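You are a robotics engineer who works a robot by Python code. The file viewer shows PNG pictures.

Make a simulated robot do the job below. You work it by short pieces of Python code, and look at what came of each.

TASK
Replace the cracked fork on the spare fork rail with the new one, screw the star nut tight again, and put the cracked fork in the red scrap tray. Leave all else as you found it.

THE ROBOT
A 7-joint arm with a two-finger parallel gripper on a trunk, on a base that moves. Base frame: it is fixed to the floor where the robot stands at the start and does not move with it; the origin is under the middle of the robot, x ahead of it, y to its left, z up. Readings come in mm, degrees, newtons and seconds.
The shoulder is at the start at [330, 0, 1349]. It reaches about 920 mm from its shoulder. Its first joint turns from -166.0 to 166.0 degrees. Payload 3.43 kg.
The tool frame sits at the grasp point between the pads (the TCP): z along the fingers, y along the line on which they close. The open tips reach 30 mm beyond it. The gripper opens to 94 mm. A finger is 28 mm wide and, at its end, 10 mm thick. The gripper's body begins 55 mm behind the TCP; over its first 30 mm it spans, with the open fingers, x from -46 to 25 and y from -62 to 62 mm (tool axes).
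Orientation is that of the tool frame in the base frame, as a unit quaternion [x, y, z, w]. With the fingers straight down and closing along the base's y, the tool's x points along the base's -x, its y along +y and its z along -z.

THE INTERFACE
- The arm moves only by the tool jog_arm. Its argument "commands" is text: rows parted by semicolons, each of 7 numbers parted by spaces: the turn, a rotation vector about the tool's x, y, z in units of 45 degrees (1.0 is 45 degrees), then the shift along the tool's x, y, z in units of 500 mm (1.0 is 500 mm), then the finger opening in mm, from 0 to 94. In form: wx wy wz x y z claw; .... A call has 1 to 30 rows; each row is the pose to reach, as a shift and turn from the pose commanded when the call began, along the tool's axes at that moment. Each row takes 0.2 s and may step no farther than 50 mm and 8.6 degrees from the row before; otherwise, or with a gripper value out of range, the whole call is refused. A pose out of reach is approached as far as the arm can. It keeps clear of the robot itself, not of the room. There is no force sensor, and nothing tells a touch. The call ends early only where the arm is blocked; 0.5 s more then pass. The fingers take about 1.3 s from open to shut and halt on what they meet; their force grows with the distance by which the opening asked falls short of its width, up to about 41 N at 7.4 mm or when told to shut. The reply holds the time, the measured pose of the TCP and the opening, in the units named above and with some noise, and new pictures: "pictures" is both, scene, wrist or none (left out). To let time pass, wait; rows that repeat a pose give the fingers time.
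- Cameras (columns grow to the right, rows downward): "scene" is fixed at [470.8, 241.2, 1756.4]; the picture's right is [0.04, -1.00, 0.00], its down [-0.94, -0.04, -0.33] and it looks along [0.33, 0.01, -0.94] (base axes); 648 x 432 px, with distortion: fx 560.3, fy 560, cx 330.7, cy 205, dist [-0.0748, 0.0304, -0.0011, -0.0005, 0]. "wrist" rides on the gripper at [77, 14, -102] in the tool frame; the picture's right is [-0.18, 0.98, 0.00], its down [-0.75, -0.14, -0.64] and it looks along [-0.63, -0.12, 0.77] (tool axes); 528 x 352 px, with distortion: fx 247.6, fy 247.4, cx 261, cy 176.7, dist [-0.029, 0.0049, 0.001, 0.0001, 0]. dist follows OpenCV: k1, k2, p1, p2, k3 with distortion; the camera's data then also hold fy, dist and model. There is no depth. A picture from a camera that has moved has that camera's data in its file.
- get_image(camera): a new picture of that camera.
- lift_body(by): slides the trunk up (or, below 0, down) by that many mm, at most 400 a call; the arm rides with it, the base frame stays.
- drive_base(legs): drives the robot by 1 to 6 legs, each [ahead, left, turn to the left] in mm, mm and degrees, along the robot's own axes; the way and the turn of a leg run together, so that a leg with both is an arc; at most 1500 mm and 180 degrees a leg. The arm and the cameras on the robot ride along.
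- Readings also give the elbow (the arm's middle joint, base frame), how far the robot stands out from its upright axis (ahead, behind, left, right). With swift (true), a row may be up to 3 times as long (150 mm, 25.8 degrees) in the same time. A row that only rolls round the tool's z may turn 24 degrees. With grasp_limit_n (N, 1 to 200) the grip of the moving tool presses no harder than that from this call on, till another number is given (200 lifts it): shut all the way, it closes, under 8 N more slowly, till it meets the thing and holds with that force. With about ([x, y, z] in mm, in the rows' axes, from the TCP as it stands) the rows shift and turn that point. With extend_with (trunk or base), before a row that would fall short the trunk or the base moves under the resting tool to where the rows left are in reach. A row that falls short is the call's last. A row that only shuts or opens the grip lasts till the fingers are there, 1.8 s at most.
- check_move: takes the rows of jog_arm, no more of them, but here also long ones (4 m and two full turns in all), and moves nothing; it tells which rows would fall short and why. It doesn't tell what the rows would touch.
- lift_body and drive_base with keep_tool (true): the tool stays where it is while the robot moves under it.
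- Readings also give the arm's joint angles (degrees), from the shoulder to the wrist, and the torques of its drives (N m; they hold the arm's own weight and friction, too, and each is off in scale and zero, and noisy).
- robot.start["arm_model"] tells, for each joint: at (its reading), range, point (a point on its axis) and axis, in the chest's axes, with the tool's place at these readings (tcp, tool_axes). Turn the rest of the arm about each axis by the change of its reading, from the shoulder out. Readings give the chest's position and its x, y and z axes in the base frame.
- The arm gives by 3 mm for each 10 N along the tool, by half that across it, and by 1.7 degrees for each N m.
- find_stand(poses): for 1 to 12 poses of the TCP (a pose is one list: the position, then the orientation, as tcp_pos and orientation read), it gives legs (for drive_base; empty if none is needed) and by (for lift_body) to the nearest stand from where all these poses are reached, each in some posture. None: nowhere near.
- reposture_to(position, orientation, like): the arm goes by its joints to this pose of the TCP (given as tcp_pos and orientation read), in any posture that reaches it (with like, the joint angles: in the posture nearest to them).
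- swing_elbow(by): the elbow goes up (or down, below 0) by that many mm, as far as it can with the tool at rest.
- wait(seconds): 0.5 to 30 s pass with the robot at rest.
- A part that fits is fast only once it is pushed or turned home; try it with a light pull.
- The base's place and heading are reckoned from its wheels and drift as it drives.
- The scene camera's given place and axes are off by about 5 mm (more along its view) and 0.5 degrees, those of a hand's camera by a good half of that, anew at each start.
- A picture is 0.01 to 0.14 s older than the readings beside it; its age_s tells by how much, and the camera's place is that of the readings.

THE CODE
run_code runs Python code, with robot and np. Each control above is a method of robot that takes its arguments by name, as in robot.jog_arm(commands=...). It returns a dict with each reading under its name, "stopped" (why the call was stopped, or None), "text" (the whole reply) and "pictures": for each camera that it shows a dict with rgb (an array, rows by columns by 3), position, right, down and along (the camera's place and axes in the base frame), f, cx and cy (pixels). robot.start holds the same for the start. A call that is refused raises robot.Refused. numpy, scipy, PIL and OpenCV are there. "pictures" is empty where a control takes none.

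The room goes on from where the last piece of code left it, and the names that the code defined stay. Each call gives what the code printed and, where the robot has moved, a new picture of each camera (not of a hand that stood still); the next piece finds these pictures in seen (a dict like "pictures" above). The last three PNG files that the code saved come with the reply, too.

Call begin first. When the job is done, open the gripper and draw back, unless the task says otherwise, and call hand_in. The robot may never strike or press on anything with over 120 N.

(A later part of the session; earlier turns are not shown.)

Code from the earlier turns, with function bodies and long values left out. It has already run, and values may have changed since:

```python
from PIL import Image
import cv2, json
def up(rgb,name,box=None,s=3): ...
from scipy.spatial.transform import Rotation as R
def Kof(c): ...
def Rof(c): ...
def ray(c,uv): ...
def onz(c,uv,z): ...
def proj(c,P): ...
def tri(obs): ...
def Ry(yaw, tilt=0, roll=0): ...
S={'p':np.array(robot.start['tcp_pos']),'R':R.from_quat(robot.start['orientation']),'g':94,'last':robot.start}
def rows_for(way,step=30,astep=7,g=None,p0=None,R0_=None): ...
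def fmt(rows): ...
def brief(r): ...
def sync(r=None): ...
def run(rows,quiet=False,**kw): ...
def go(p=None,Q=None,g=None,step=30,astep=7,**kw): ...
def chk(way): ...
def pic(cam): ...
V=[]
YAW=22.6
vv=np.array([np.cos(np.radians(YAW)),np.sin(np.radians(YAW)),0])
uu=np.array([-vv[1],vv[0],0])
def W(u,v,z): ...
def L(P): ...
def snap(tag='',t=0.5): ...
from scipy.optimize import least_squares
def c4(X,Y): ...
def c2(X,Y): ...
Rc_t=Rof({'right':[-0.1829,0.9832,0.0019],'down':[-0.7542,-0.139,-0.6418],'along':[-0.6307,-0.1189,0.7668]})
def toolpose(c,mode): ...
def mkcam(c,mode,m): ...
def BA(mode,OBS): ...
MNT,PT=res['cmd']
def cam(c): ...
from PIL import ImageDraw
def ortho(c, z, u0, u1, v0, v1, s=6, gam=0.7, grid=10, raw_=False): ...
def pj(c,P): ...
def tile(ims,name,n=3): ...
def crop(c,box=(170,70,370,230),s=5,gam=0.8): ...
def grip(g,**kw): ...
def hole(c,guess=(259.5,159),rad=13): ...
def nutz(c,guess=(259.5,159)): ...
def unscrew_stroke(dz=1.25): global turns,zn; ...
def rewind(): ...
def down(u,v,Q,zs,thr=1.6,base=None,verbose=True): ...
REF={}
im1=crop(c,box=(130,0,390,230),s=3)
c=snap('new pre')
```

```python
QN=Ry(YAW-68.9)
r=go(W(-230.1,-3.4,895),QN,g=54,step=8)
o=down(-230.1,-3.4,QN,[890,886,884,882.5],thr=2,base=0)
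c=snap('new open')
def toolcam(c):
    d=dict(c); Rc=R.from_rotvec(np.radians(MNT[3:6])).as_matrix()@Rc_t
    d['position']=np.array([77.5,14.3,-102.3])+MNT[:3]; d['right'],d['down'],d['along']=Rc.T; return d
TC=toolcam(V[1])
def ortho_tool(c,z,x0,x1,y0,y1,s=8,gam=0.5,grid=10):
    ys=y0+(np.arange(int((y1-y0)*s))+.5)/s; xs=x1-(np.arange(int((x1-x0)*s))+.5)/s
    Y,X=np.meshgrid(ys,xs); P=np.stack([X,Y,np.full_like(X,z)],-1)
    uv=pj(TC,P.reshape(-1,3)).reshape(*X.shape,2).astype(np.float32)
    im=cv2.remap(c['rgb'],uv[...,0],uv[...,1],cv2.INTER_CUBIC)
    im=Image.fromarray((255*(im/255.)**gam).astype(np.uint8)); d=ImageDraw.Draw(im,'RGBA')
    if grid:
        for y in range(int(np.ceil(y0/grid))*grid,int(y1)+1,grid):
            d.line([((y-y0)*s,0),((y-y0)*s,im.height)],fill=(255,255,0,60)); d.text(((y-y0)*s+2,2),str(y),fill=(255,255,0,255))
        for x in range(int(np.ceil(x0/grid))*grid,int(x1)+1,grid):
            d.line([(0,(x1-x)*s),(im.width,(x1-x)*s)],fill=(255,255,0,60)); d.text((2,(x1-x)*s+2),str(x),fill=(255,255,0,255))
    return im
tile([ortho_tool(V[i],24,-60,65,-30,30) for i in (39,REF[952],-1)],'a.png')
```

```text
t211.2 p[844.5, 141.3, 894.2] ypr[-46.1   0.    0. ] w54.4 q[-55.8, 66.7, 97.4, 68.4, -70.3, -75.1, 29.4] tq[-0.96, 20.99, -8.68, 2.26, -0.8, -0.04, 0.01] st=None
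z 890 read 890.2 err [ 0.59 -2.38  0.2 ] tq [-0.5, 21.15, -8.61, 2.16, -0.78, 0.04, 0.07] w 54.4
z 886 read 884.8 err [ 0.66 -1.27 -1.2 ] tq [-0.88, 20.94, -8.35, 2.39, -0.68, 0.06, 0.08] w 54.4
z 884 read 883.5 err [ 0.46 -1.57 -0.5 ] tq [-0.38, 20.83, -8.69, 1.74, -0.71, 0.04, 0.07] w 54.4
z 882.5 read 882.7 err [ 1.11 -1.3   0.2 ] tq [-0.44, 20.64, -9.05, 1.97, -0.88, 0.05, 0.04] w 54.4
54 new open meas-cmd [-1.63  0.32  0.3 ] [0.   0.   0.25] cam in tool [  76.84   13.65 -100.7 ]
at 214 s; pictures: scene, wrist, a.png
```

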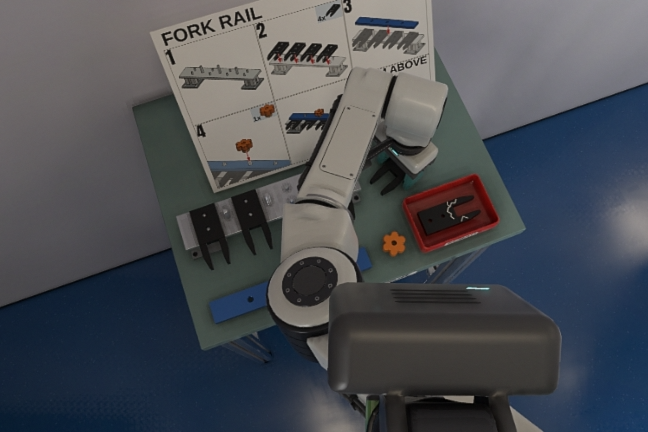

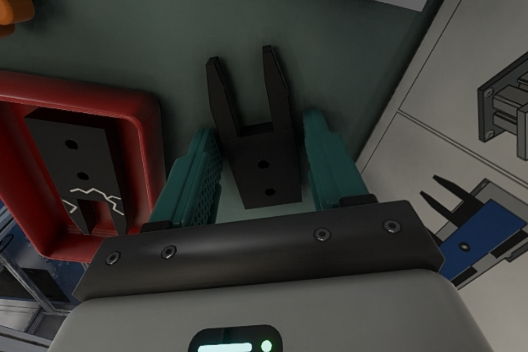

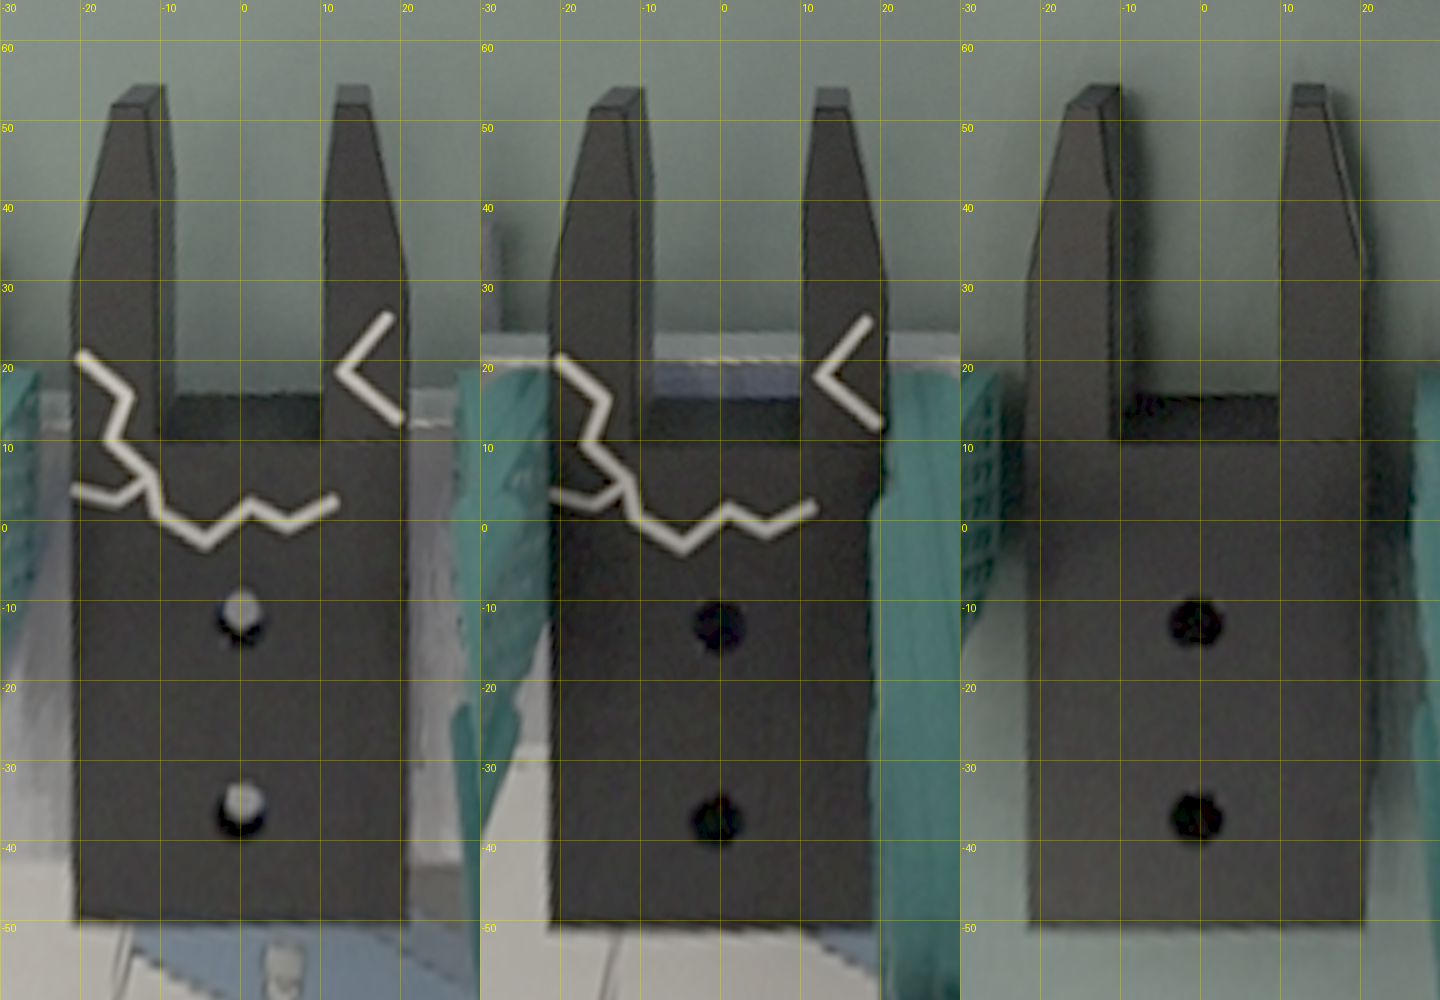

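```python
r=grip(0)
r=go(W(-230.1,-3.4,892),QN,step=3)
r=go(W(-230.1,-3.4,990),QN,step=15)
r=go(W(-150,-40,990),Ry(YAW),step=15,astep=8)
r=go(W(-35.4,-25,990),Ry(YAW),step=20)
r=go(W(-35.4,-25,952),Ry(YAW),step=8); c=snap('new 952')
tile([ortho_tool(V[i],24,-60,65,-30,30) for i in (REF[952],-1)],'a.png')
tile([crop(V[i],box=(60,0,528,230),s=3,gam=0.6) for i in (REF[952],-1)],'b.png',1)
```

```text
t215.6 p[844.9, 140.5, 882.1] ypr[-46.1  -0.1   0.2] w41.2 q[-55.4, 65.6, 97.5, 67.1, -69.5, -74.2, 29.9] tq[-0.94, 21.04, -8.0, 1.71, -0.79, -0.21, -0.04] st=None
t216.7 p[844.7, 140.6, 892.1] ypr[-46.1   0.    0. ] w41.2 q[-55.7, 66.3, 97.0, 68.2, -69.8, -75.2, 29.5] tq[-0.94, 21.69, -9.11, 2.55, -0.94, -0.08, -0.02] st=None
t219.0 p[846.1, 140.7, 990.8] ypr[-46.1   0.    0. ] w41.2 q[-58.1, 73.9, 93.7, 77.4, -74.9, -83.0, 25.3] tq[-0.83, 21.44, -9.62, 1.8, -0.85, 0.05, 0.0] st=None
t221.6 p[780.9, 200.8, 988.9] ypr[22.5  0.1  0. ] w41.2 q[-72.0, 69.6, 91.0, 87.5, -69.7, -88.3, -38.5] tq[-0.81, 20.54, -9.79, 2.16, -0.9, -0.04, 0.05] st=None
t223.3 p[749.7, 312.5, 988.9] ypr[22.4  0.1 -0.1] w41.2 q[-80.9, 71.5, 91.2, 80.1, -72.0, -85.8, -22.5] tq[-0.6, 21.13, -9.78, 2.16, -0.79, -0.11, -0.01] st=None
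t224.7 p[748.6, 312.1, 951.8] ypr[22.5  0.1  0.1] w41.2 q[-80.5, 68.3, 92.5, 77.3, -69.2, -83.1, -21.0] tq[-0.84, 20.64, -9.29, 2.32, -0.88, 0.01, 0.0] st=None
55 new 952 meas-cmd [-2.96  0.28 -0.1 ] [ 0.09  0.13 -0.11] cam in tool [  76.55   15.73 -103.24]
at 225 s; pictures: scene, wrist, a.png, b.png
```

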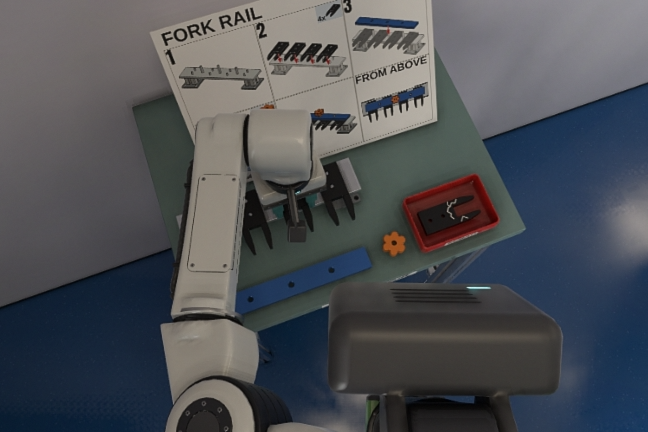

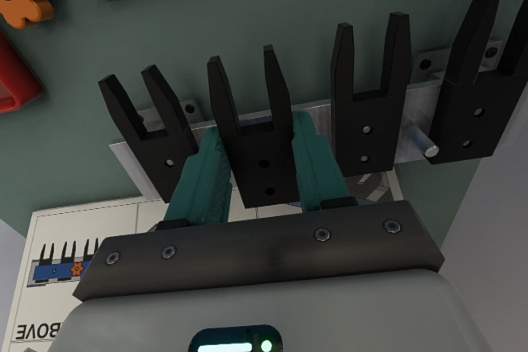

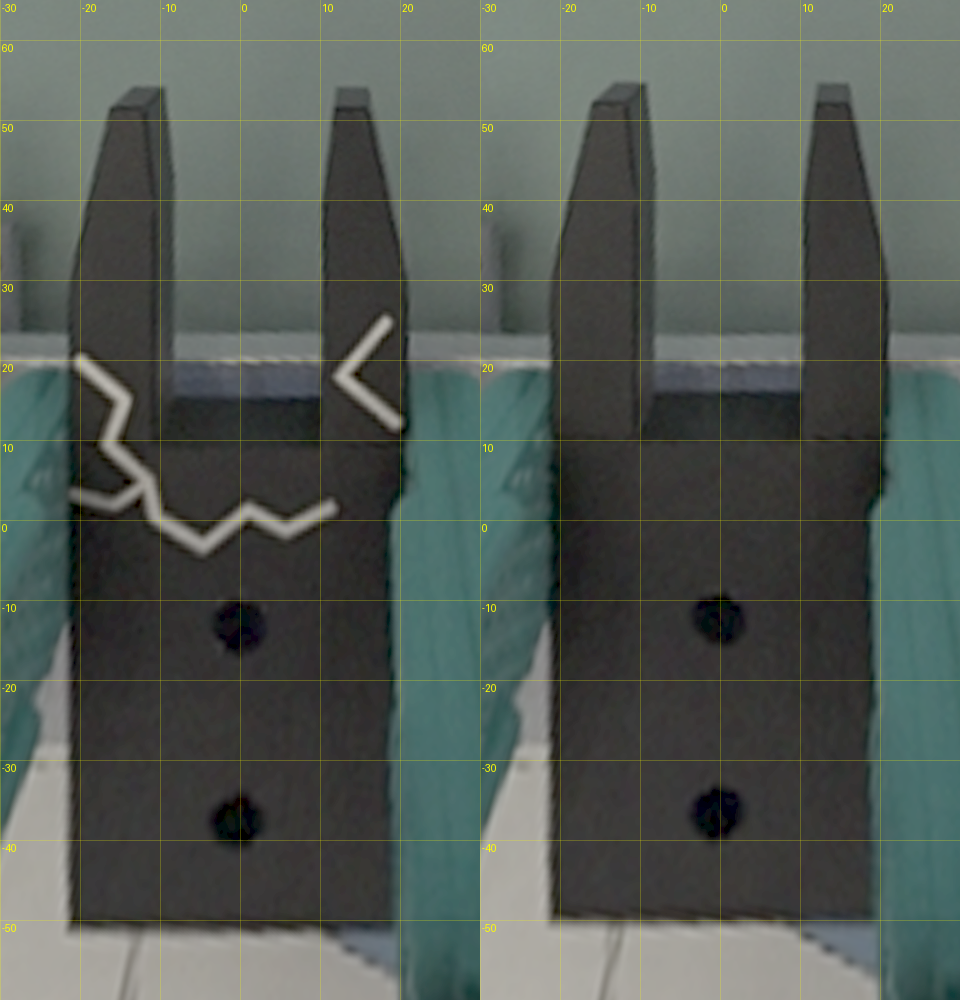

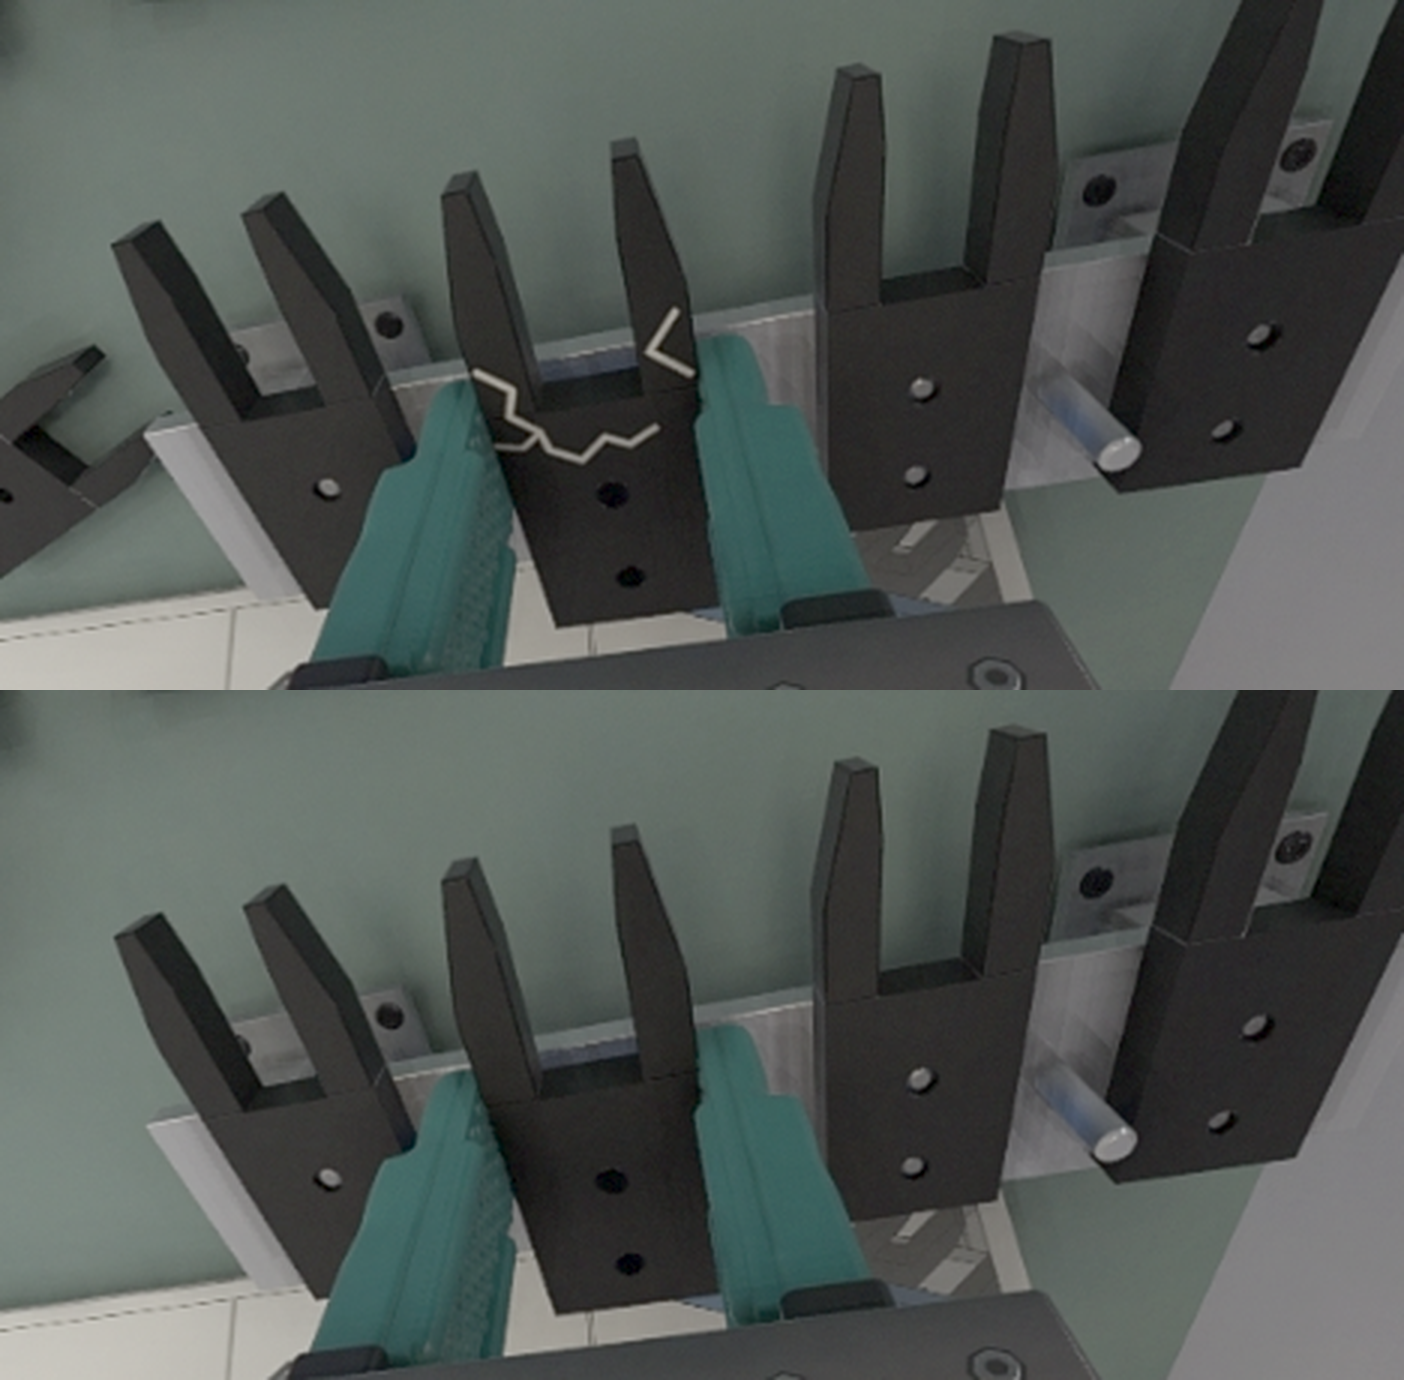

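```python
def patch(C,rgb,P,h=7,s=4):
    a=(np.arange(2*h*s)+.5)/s-h; A,B=np.meshgrid(a,a)
    X=P+A[...,None]*uu+B[...,None]*vv
    uv=pj(C,X.reshape(-1,3)).reshape(*A.shape,2).astype(np.float32)
    g=np.sqrt(rgb.astype(np.float32).mean(2)+2)
    return cv2.remap(g,uv[...,0],uv[...,1],cv2.INTER_CUBIC,borderMode=cv2.BORDER_REPLICATE)
def track(cr,c,P,h=7,m=4,s=4):
    Cr,C=cam(cr),cam(c); T=patch(Cr,cr['rgb'],P,h,s); I=patch(C,c['rgb'],P,h+m,s)
    N=cv2.matchTemplate(I,T,cv2.TM_CCOEFF_NORMED); j,i=np.unravel_index(N.argmax(),N.shape)
    if not(0<i<N.shape[1]-1 and 0<j<N.shape[0]-1): return None,0
    di=.5*(N[j,i-1]-N[j,i+1])/(N[j,i-1]-2*N[j,i]+N[j,i+1]); dj=.5*(N[j-1,i]-N[j+1,i])/(N[j-1,i]-2*N[j,i]+N[j+1,i])
    return pj(C,P+((i+di)/s-m)*uu+((j+dj)/s-m)*vv)[0],N.max()
def locate(cr,c,pts,verbose=False):
    obs=[]
    for P in pts:
        uv,q=track(cr,c,P)
        if uv is not None and q>0.8: obs.append((P,uv,q))
    def f(x):
        d=dict(c); d['cp']=c['cp']+x[0]*uu+x[1]*vv+[0,0,x[2]]; d['cR']=R.from_rotvec(np.radians(x[3]*uu+x[4]*vv+[0,0,x[5]]))*c['cR']
        C=cam(d); return np.concatenate([pj(C,P)[0]-uv for P,uv,q in obs]+[x[3:5]/0.15*0.25,x[5:]/0.3*0.25])
    s=least_squares(f,np.zeros(6),loss='soft_l1',f_scale=0.3)
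    if verbose: print(np.round([o[2] for o in obs],2),np.round(s.fun,1))
    return s.x,len(obs),np.sqrt(np.mean(s.fun**2))
FP=[W(*x) for x in [(35,-12,907),(35,12,907),(105,-12,907),(105,12,907),(-105,-12,907),(21,-76,906),(49,-76,906),(-91,-76,906),(-119,-76,906),(-97,-29,851),(97,-29,851),(56,26,908),(35,-34,906),(-105,-34,906),(70,0,923)]]
for i in [39,41,42,43,44,45,46,55]:
    x,n,e=locate(V[40],V[i],FP); d=V[i]['tp']-V[i]['cp']
    print(i,V[i]['tag'],x,n,round(e,2),'read',np.array([d@uu,d@vv,d[2]]))
d=V[40]['tp']-V[40]['cp']; print(np.array([d@uu,d@vv,d[2]]))
```

```text
39 fork open [-0.51 -0.01  0.47 -0.06 -0.   -0.02] 14 0.06 read [ 1.65 -0.9  -0.4 ]
41 cfork 935 [-0.4  -0.06 -0.28 -0.01  0.02 -0.01] 15 0.07 read [ 2.18 -0.35 -0.2 ]
42 cfork 938 [-0.04 -0.6  -0.19 -0.03  0.01 -0.04] 15 0.09 read [ 2.22 -2.28 -1.1 ]
43 cfork 941 [-0.01 -0.23 -0.16 -0.07  0.02 -0.02] 15 0.12 read [ 2.79 -1.29 -0.8 ]
44 cfork 944 [ 0.11 -1.   -0.13 -0.05  0.06 -0.02] 15 0.16 read [ 2.46 -2.08 -0.8 ]
45 cfork 947 [ 0.09 -0.67  0.39 -0.16  0.04 -0.03] 15 0.2 read [ 2.19 -1.43  0.3 ]
46 cfork 952 [-0.27 -0.4  -0.18 -0.15  0.06 -0.04] 15 0.26 read [ 1.29 -1.59 -1.3 ]
55 new 952 [-0.07 -1.01  0.52 -0.14  0.09 -0.02] 15 0.27 read [ 1.39 -2.63 -0.1 ]
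[ 2.22 -0.98 -0.9 ]
at 225 s; pictures: none, as the robot has not moved
```

```python
cu,cv=-35.4,-24.2
for k in range(4):
    r=go(W(cu,cv,945.5),Ry(YAW),step=4,quiet=True); c=snap('new hover')
    x,n,e=locate(V[40],c,FP); err=np.array([cu+x[0]-(-35.4),cv+x[1]-(-24.65)]); print('cmd',cu,cv,'x',x,'err',err,n,e)
    if np.abs(err).max()<0.3: break
    cu-=0.6*err[0]; cv-=0.6*err[1]
```

```text
56 new hover meas-cmd [-2.6   1.07 -0.5 ] [-0.02  0.11 -0.11] cam in tool [  76.61   13.38 -103.94]
cmd -35.4 -24.2 x [-0.39 -0.49  0.54 -0.08  0.06 -0.  ] err [-0.39 -0.04] 15 0.1928198075446
57 new hover meas-cmd [-2.53  0.85 -0.4 ] [-0.02  0.11 -0.11] cam in tool [  76.61   13.38 -103.94]
cmd -35.16740626815845 -24.178147255436713 x [-0.57 -0.48  0.62 -0.08  0.07 -0.03] err [-0.34 -0.01] 15 0.18914488586572442
58 new hover meas-cmd [-2.46  0.66 -0.4 ] [-0.02  0.11 -0.11] cam in tool [  76.61   13.38 -103.94]
cmd -34.96611519663013 -24.174349637988218 x [-0.79 -0.49  0.62 -0.08  0.08 -0.02] err [-0.36 -0.02] 15 0.18563893200505252
59 new hover meas-cmd [-2.39  0.46 -0.4 ] [-0.02  0.11 -0.11] cam in tool [  76.61   13.38 -103.94]
cmd -34.751700472603936 -24.16298801919612 x [-1.   -0.49  0.61 -0.06  0.07 -0.02] err [-0.35 -0.  ] 15 0.19385251249206922
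at 229 s; pictures: scene, wrist
```

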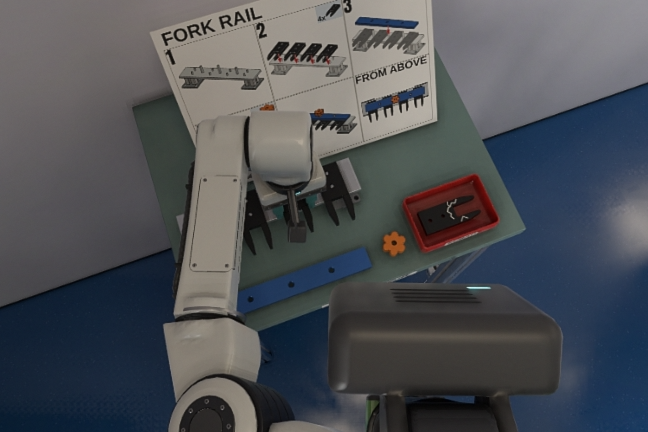

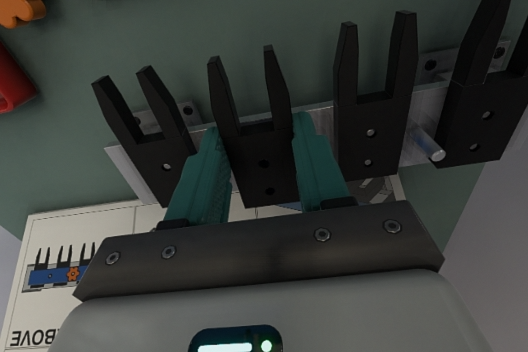

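```python
cu,cv=-35.2,-24.2
for z in (943.5,941.5,939.5,937,935,933,931.5):
    r=go(W(cu,cv,z),Ry(YAW),step=2,quiet=True); c=snap('new ins')
    x,n,e=locate(V[40],c,FP); print('   z',z,'pos',np.array([cu,cv,z])+x[:3],'tq',S['last']['joint torques'])
    if x[2]>2.2: print('held up'); break
tile([crop(V[i],box=(150,20,370,230),s=4,gam=0.6) for i in (40,-1)],'a.png')
```

```text
60 new ins meas-cmd [-1.32 -0.92  1.3 ] [-0.02  0.11 -0.11] cam in tool [  77.19   15.89 -100.94]
   z 943.5 pos [-35.61 -24.43 944.31] tq [-0.64, 21.14, -9.44, 2.68, -0.87, -0.05, 0.01]
61 new ins meas-cmd [-1.62  0.98 -0.1 ] [-0.02  0.11 -0.11] cam in tool [  77.56   13.44 -102.84]
   z 941.5 pos [-35.38 -24.45 942.15] tq [-0.71, 21.04, -8.91, 2.82, -0.86, -0.09, 0.06]
62 new ins meas-cmd [-2.32 -0.82  0.8 ] [-0.02  0.11 -0.11] cam in tool [  76.74   15.16 -102.54]
   z 939.5 pos [-35.64 -25.17 940.09] tq [-0.75, 20.71, -8.91, 2.68, -0.9, -0.16, 0.05]
63 new ins meas-cmd [-1.52  0.98 -1.3 ] [ 0.09  0.13 -0.11] cam in tool [  79.04   15.47 -104.04]
   z 937 pos [-35.45 -24.97 937.12] tq [-0.82, 21.03, -9.48, 2.79, -0.89, -0.06, 0.0]
64 new ins meas-cmd [-2.42  0.28  0.2 ] [-0.02  0.11 -0.11] cam in tool [  76.37   14.47 -102.34]
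   z 935 pos [-35.43 -24.81 935.54] tq [-0.89, 21.81, -9.04, 2.56, -0.86, -0.03, -0.01]
65 new ins meas-cmd [-3.42  0.48 -1.  ] [-0.02  0.11 -0.11] cam in tool [  76.83   13.36 -103.24]
   z 933 pos [-35.36 -24.53 933.36] tq [-1.12, 21.6, -9.24, 2.11, -0.79, 0.03, -0.05]
66 new ins meas-cmd [-3.42  0.48  0.2 ] [ 0.11  0.02 -0.11] cam in tool [  75.58   13.86 -103.3 ]
   z 931.5 pos [-35.38 -24.6  933.18] tq [-0.87, 20.35, -8.43, 1.8, -0.55, 0.23, -0.01]
at 237 s; pictures: scene, wrist, a.png
```

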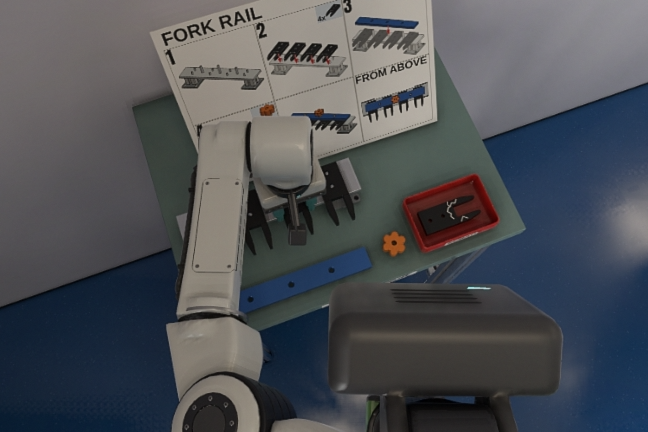

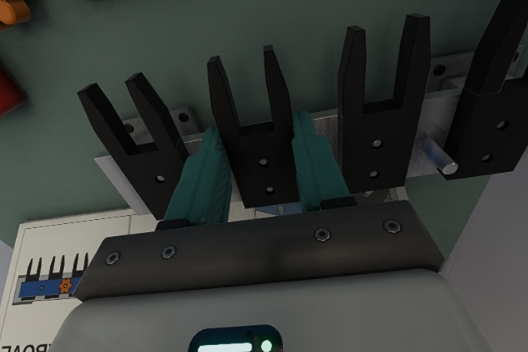

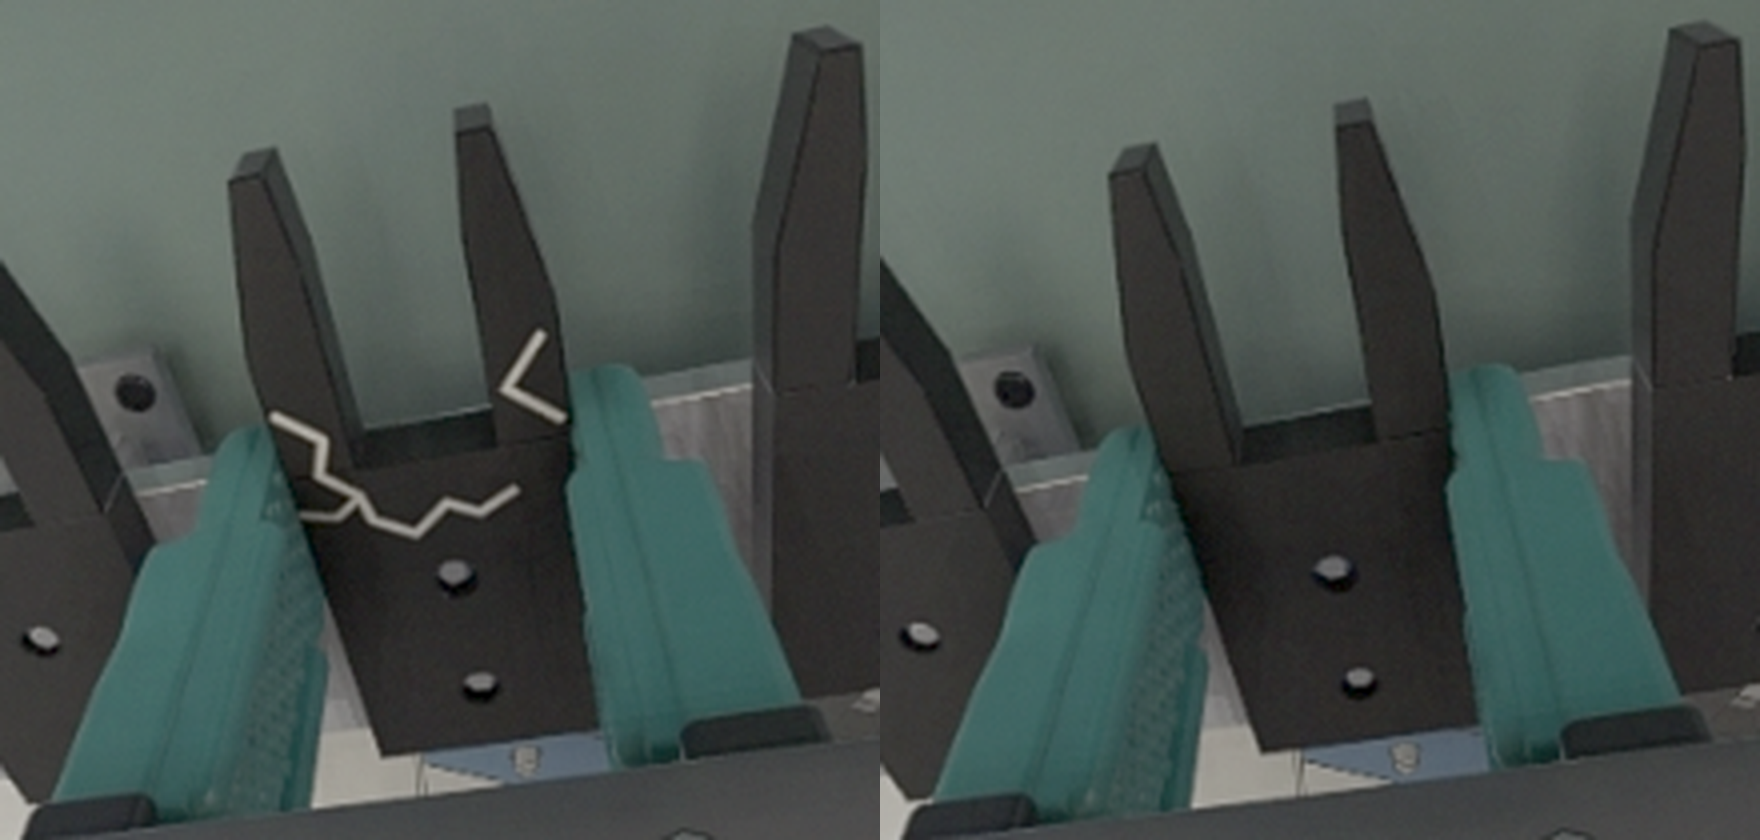

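```python
go(W(cu,cv,932.5),Ry(YAW)); grip(46); grip(52)
r=go(W(cu,cv,950),Ry(YAW),step=6)
r=go(W(-35,-30,985),Ry(YAW),g=56,step=15); c=snap('new seated')
tile([ortho(V[i],908,-130,130,-85,35,5,0.5) for i in (36,-1)],'a.png',1)
r=go(W(10,-132,985),Ry(YAW+90),g=50,step=20,astep=8)
r=go(W(10,-132,900),Ry(YAW+90),step=15)
o=down(10,-132,Ry(YAW+90),[890,885,882,880.3],thr=2,base=0); c=snap('bar regrip open')
tile([ortho_tool(V[i],22,-60,90,-40,40,6,0.7) for i in (31,35,-1)],'b.png')
```

```text
t236.9 p[748.8, 312.7, 931.7] ypr[22.5 -0.   0.1] w41.2 q[-79.9, 67.4, 93.9, 75.2, -68.8, -80.9, -20.3] tq[-0.97, 21.47, -9.09, 2.38, -0.79, 0.04, 0.07] st=None
t237.9 p[750.0, 313.4, 931.9] ypr[22.5 -0.   0.1] w46.4 q[-79.9, 67.4, 93.9, 75.1, -68.8, -80.8, -20.2] tq[-1.14, 20.61, -8.52, 2.11, -0.79, -0.13, 0.05] st=None
t238.7 p[750.1, 313.0, 931.7] ypr[22.5 -0.   0.1] w52.4 q[-79.8, 67.3, 93.9, 75.1, -68.8, -80.8, -20.2] tq[-1.18, 20.34, -9.1, 2.64, -0.79, -0.07, -0.04] st=None
t239.7 p[750.6, 312.4, 949.0] ypr[22.4  0.1  0. ] w52.4 q[-80.3, 68.5, 93.0, 76.9, -69.4, -82.6, -21.0] tq[-0.52, 20.56, -9.17, 2.57, -0.94, -0.03, -0.01] st=None
t240.9 p[744.8, 311.5, 984.7] ypr[22.5 -0.   0.1] w56.1 q[-81.8, 70.7, 91.1, 81.2, -70.9, -86.1, -22.8] tq[-0.69, 20.34, -9.03, 2.47, -0.78, -0.09, -0.05] st=None
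67 new seated meas-cmd [-1.99  1.03 -0.5 ] [-0.02  0.11 -0.23] cam in tool [  78.54   14.12 -103.54]
t244.1 p[633.3, 312.8, 984.6] ypr[112.7  -0.1  -0.1] w49.9 q[-101.2, 61.5, 88.5, 100.2, -62.1, -96.1, -109.8] tq[-0.25, 17.2, -9.25, 3.38, -0.84, -0.13, -0.05] st=None
t245.7 p[633.6, 312.5, 901.0] ypr[112.4   0.    0. ] w49.9 q[-102.0, 55.4, 94.1, 93.0, -55.2, -88.3, -105.3] tq[-0.71, 16.46, -8.27, 4.47, -0.83, 0.0, -0.04] st=None
z 890 read 890.2 err [ 1.31 -1.11  0.2 ] tq [-0.32, 15.74, -8.5, 3.72, -0.86, 0.0, -0.03] w 49.9
z 885 read 885.1 err [ 0.37 -1.72  0.1 ] tq [-0.86, 15.55, -8.11, 4.27, -0.84, 0.05, 0.02] w 49.9
z 882 read 882.3 err [ 1.53 -1.13  0.3 ] tq [-0.6, 16.1, -8.23, 4.23, -0.81, 0.04, 0.0] w 49.9
z 880.3 read 881.9 err [ 0.27 -1.22  1.6 ] tq [-0.14, 15.89, -8.38, 4.08, -0.79, 0.07, -0.02] w 49.9
68 bar regrip open meas-cmd [-1.83  0.48 -0.6 ] [-0.   -0.   -0.17] cam in tool [  76.26   14.17 -103.9 ]
at 249 s; pictures: scene, wrist, a.png, b.png
```

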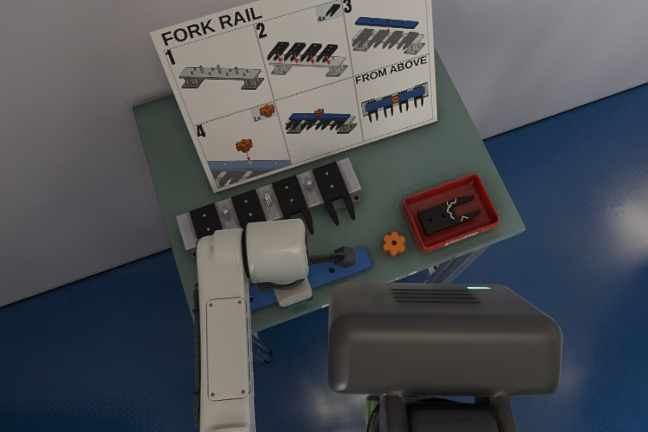

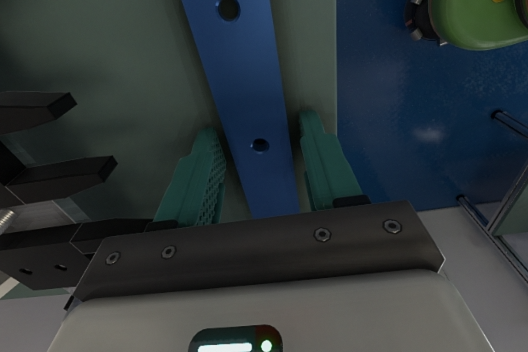

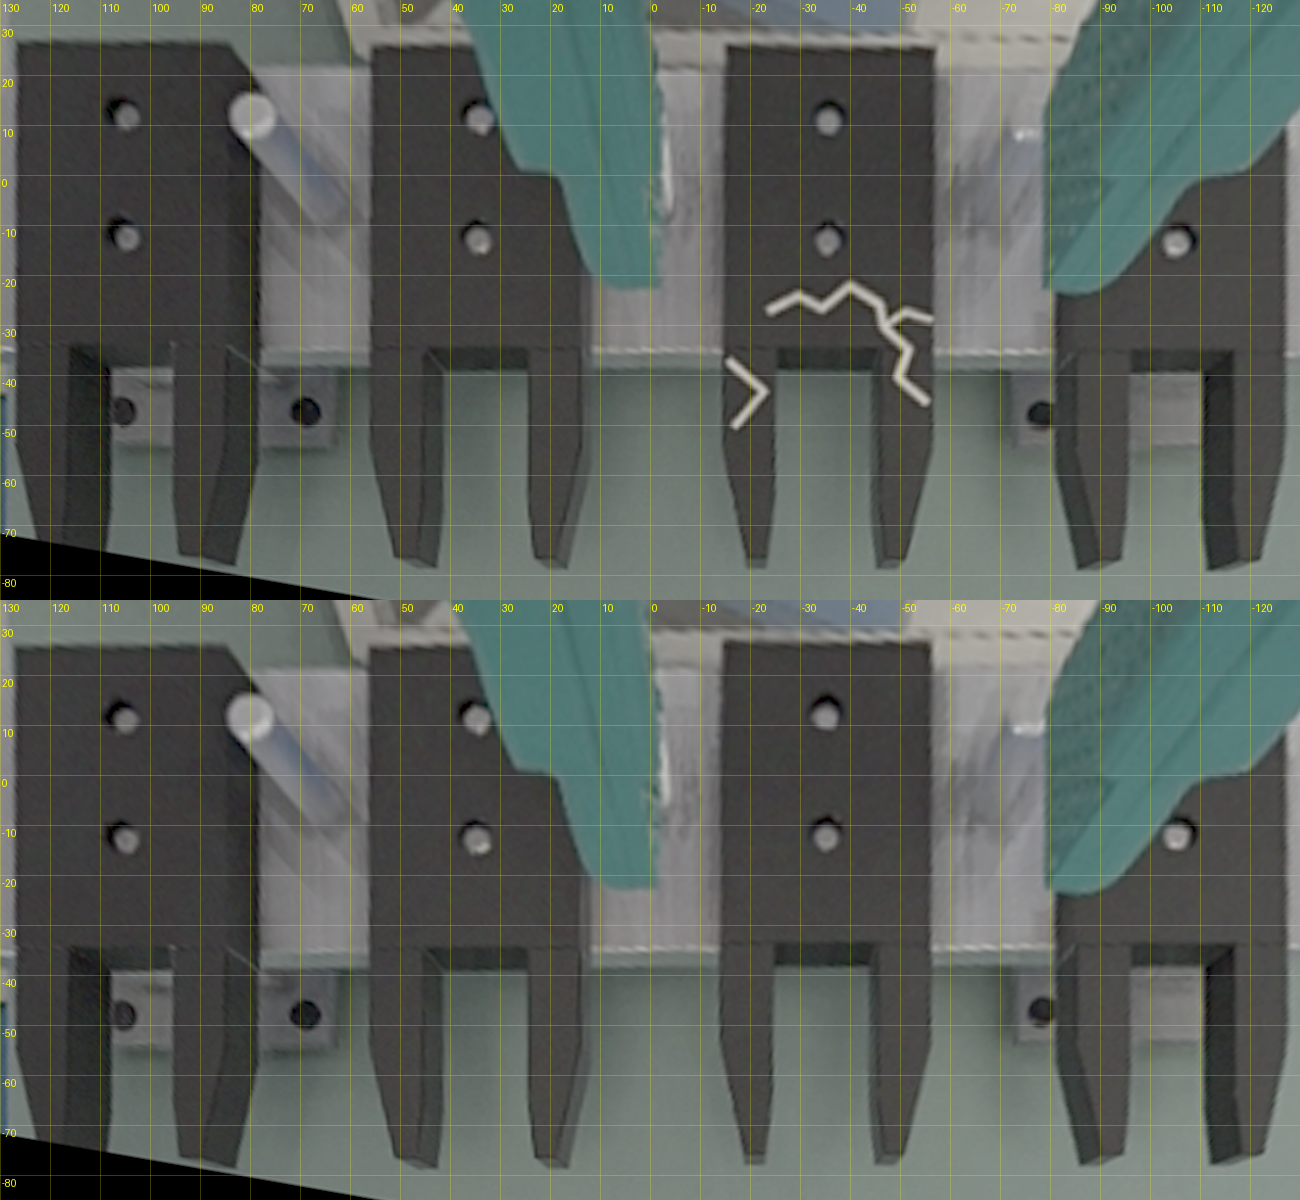

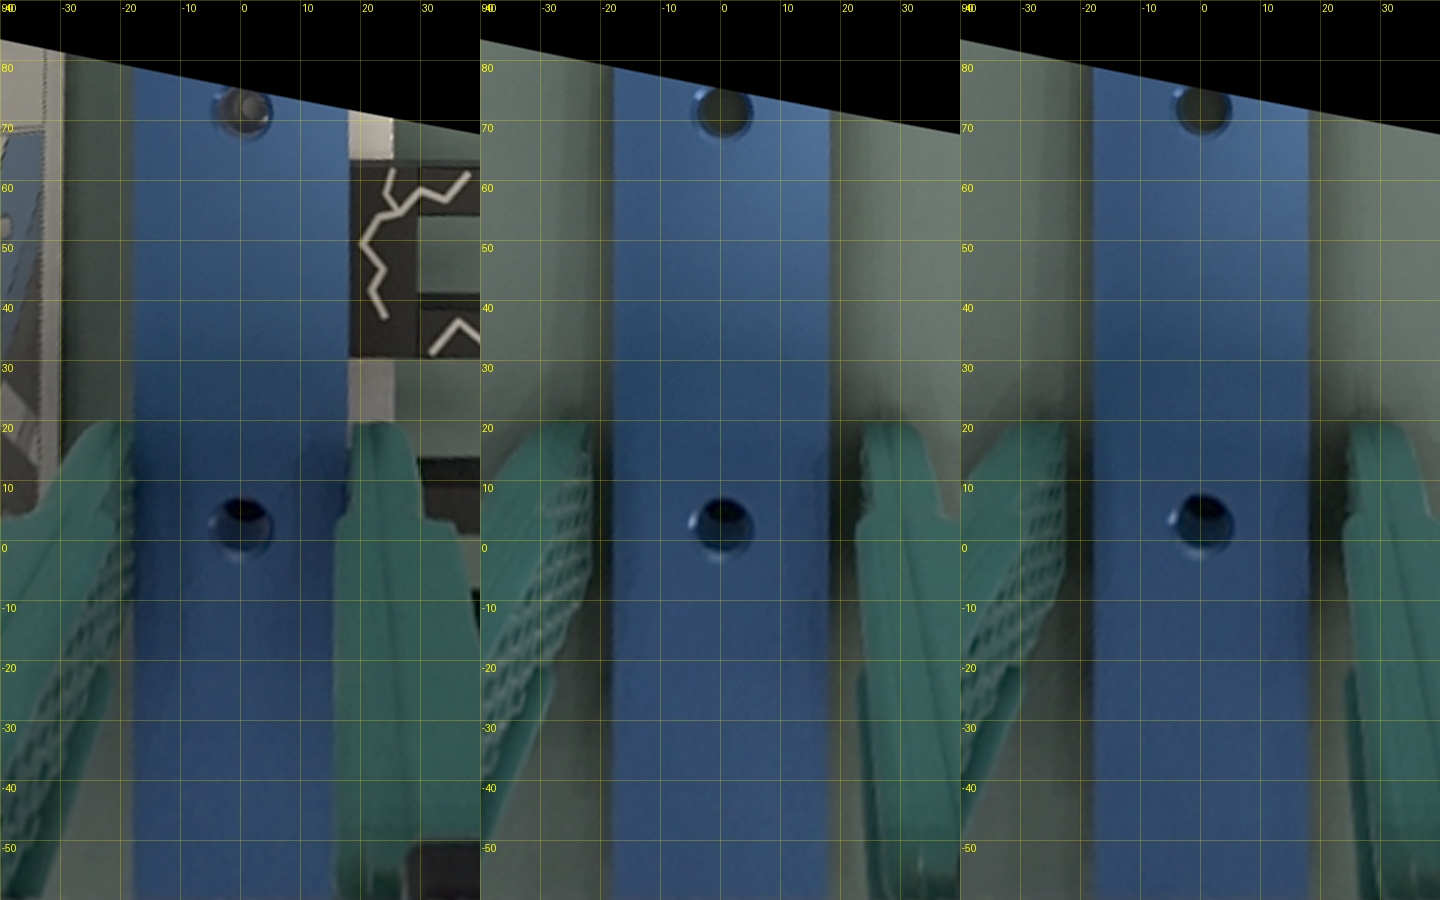

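```python
r=grip(0)
r=go(W(10,-132,890),Ry(YAW+90),step=3)
r=go(W(10,-132,985),Ry(YAW+90),step=12)
r=go(W(0,0.3,985),Ry(YAW+90),step=15)
r=go(W(0,0.3,970),Ry(YAW+90),step=5); c=snap('bar 970')
tile([ortho_tool(V[i],25,-60,90,-40,40,7,0.7) for i in (30,31,-1)],'a.png')
tile([crop(V[i],box=(90,0,450,230),s=3,gam=0.7) for i in (31,-1)],'b.png',1)
```

```text
t250.4 p[633.0, 311.8, 880.2] ypr[112.4   0.    0. ] w36.0 q[-101.8, 54.5, 95.6, 90.8, -54.4, -85.9, -104.5] tq[-0.31, 15.45, -7.93, 4.1, -0.9, 0.03, -0.03] st=None
t251.5 p[632.8, 313.3, 890.5] ypr[112.4   0.    0. ] w36.0 q[-101.9, 55.1, 94.9, 91.8, -54.9, -87.0, -104.9] tq[-1.51, 17.15, -9.1, 4.88, -1.18, -0.03, -0.02] st=None
t253.6 p[634.0, 312.3, 985.1] ypr[112.4   0.    0. ] w36.0 q[-101.3, 60.9, 88.1, 100.2, -61.5, -96.5, -109.2] tq[-0.65, 17.84, -9.41, 3.84, -1.07, -0.06, 0.04] st=None
t255.9 p[760.8, 355.2, 985.5] ypr[112.4   0.    0. ] w36.0 q[-79.2, 64.9, 79.1, 71.5, -62.9, -91.5, -102.0] tq[0.04, 21.91, -10.05, 3.44, -0.94, 0.08, -0.07] st=None
t256.9 p[760.1, 354.3, 969.3] ypr[112.4   0.2   0. ] w36.0 q[-79.0, 64.3, 80.6, 70.2, -62.8, -89.5, -101.7] tq[-1.8, 22.76, -9.32, 3.8, -0.86, -0.03, -0.09] st=None
69 bar 970 meas-cmd [-1.32  0.27 -0.4 ] [-0.16 -0.03 -0.17] cam in tool [  76.94   14.6  -103.38]
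at 257 s; pictures: scene, wrist, a.png, b.png
```

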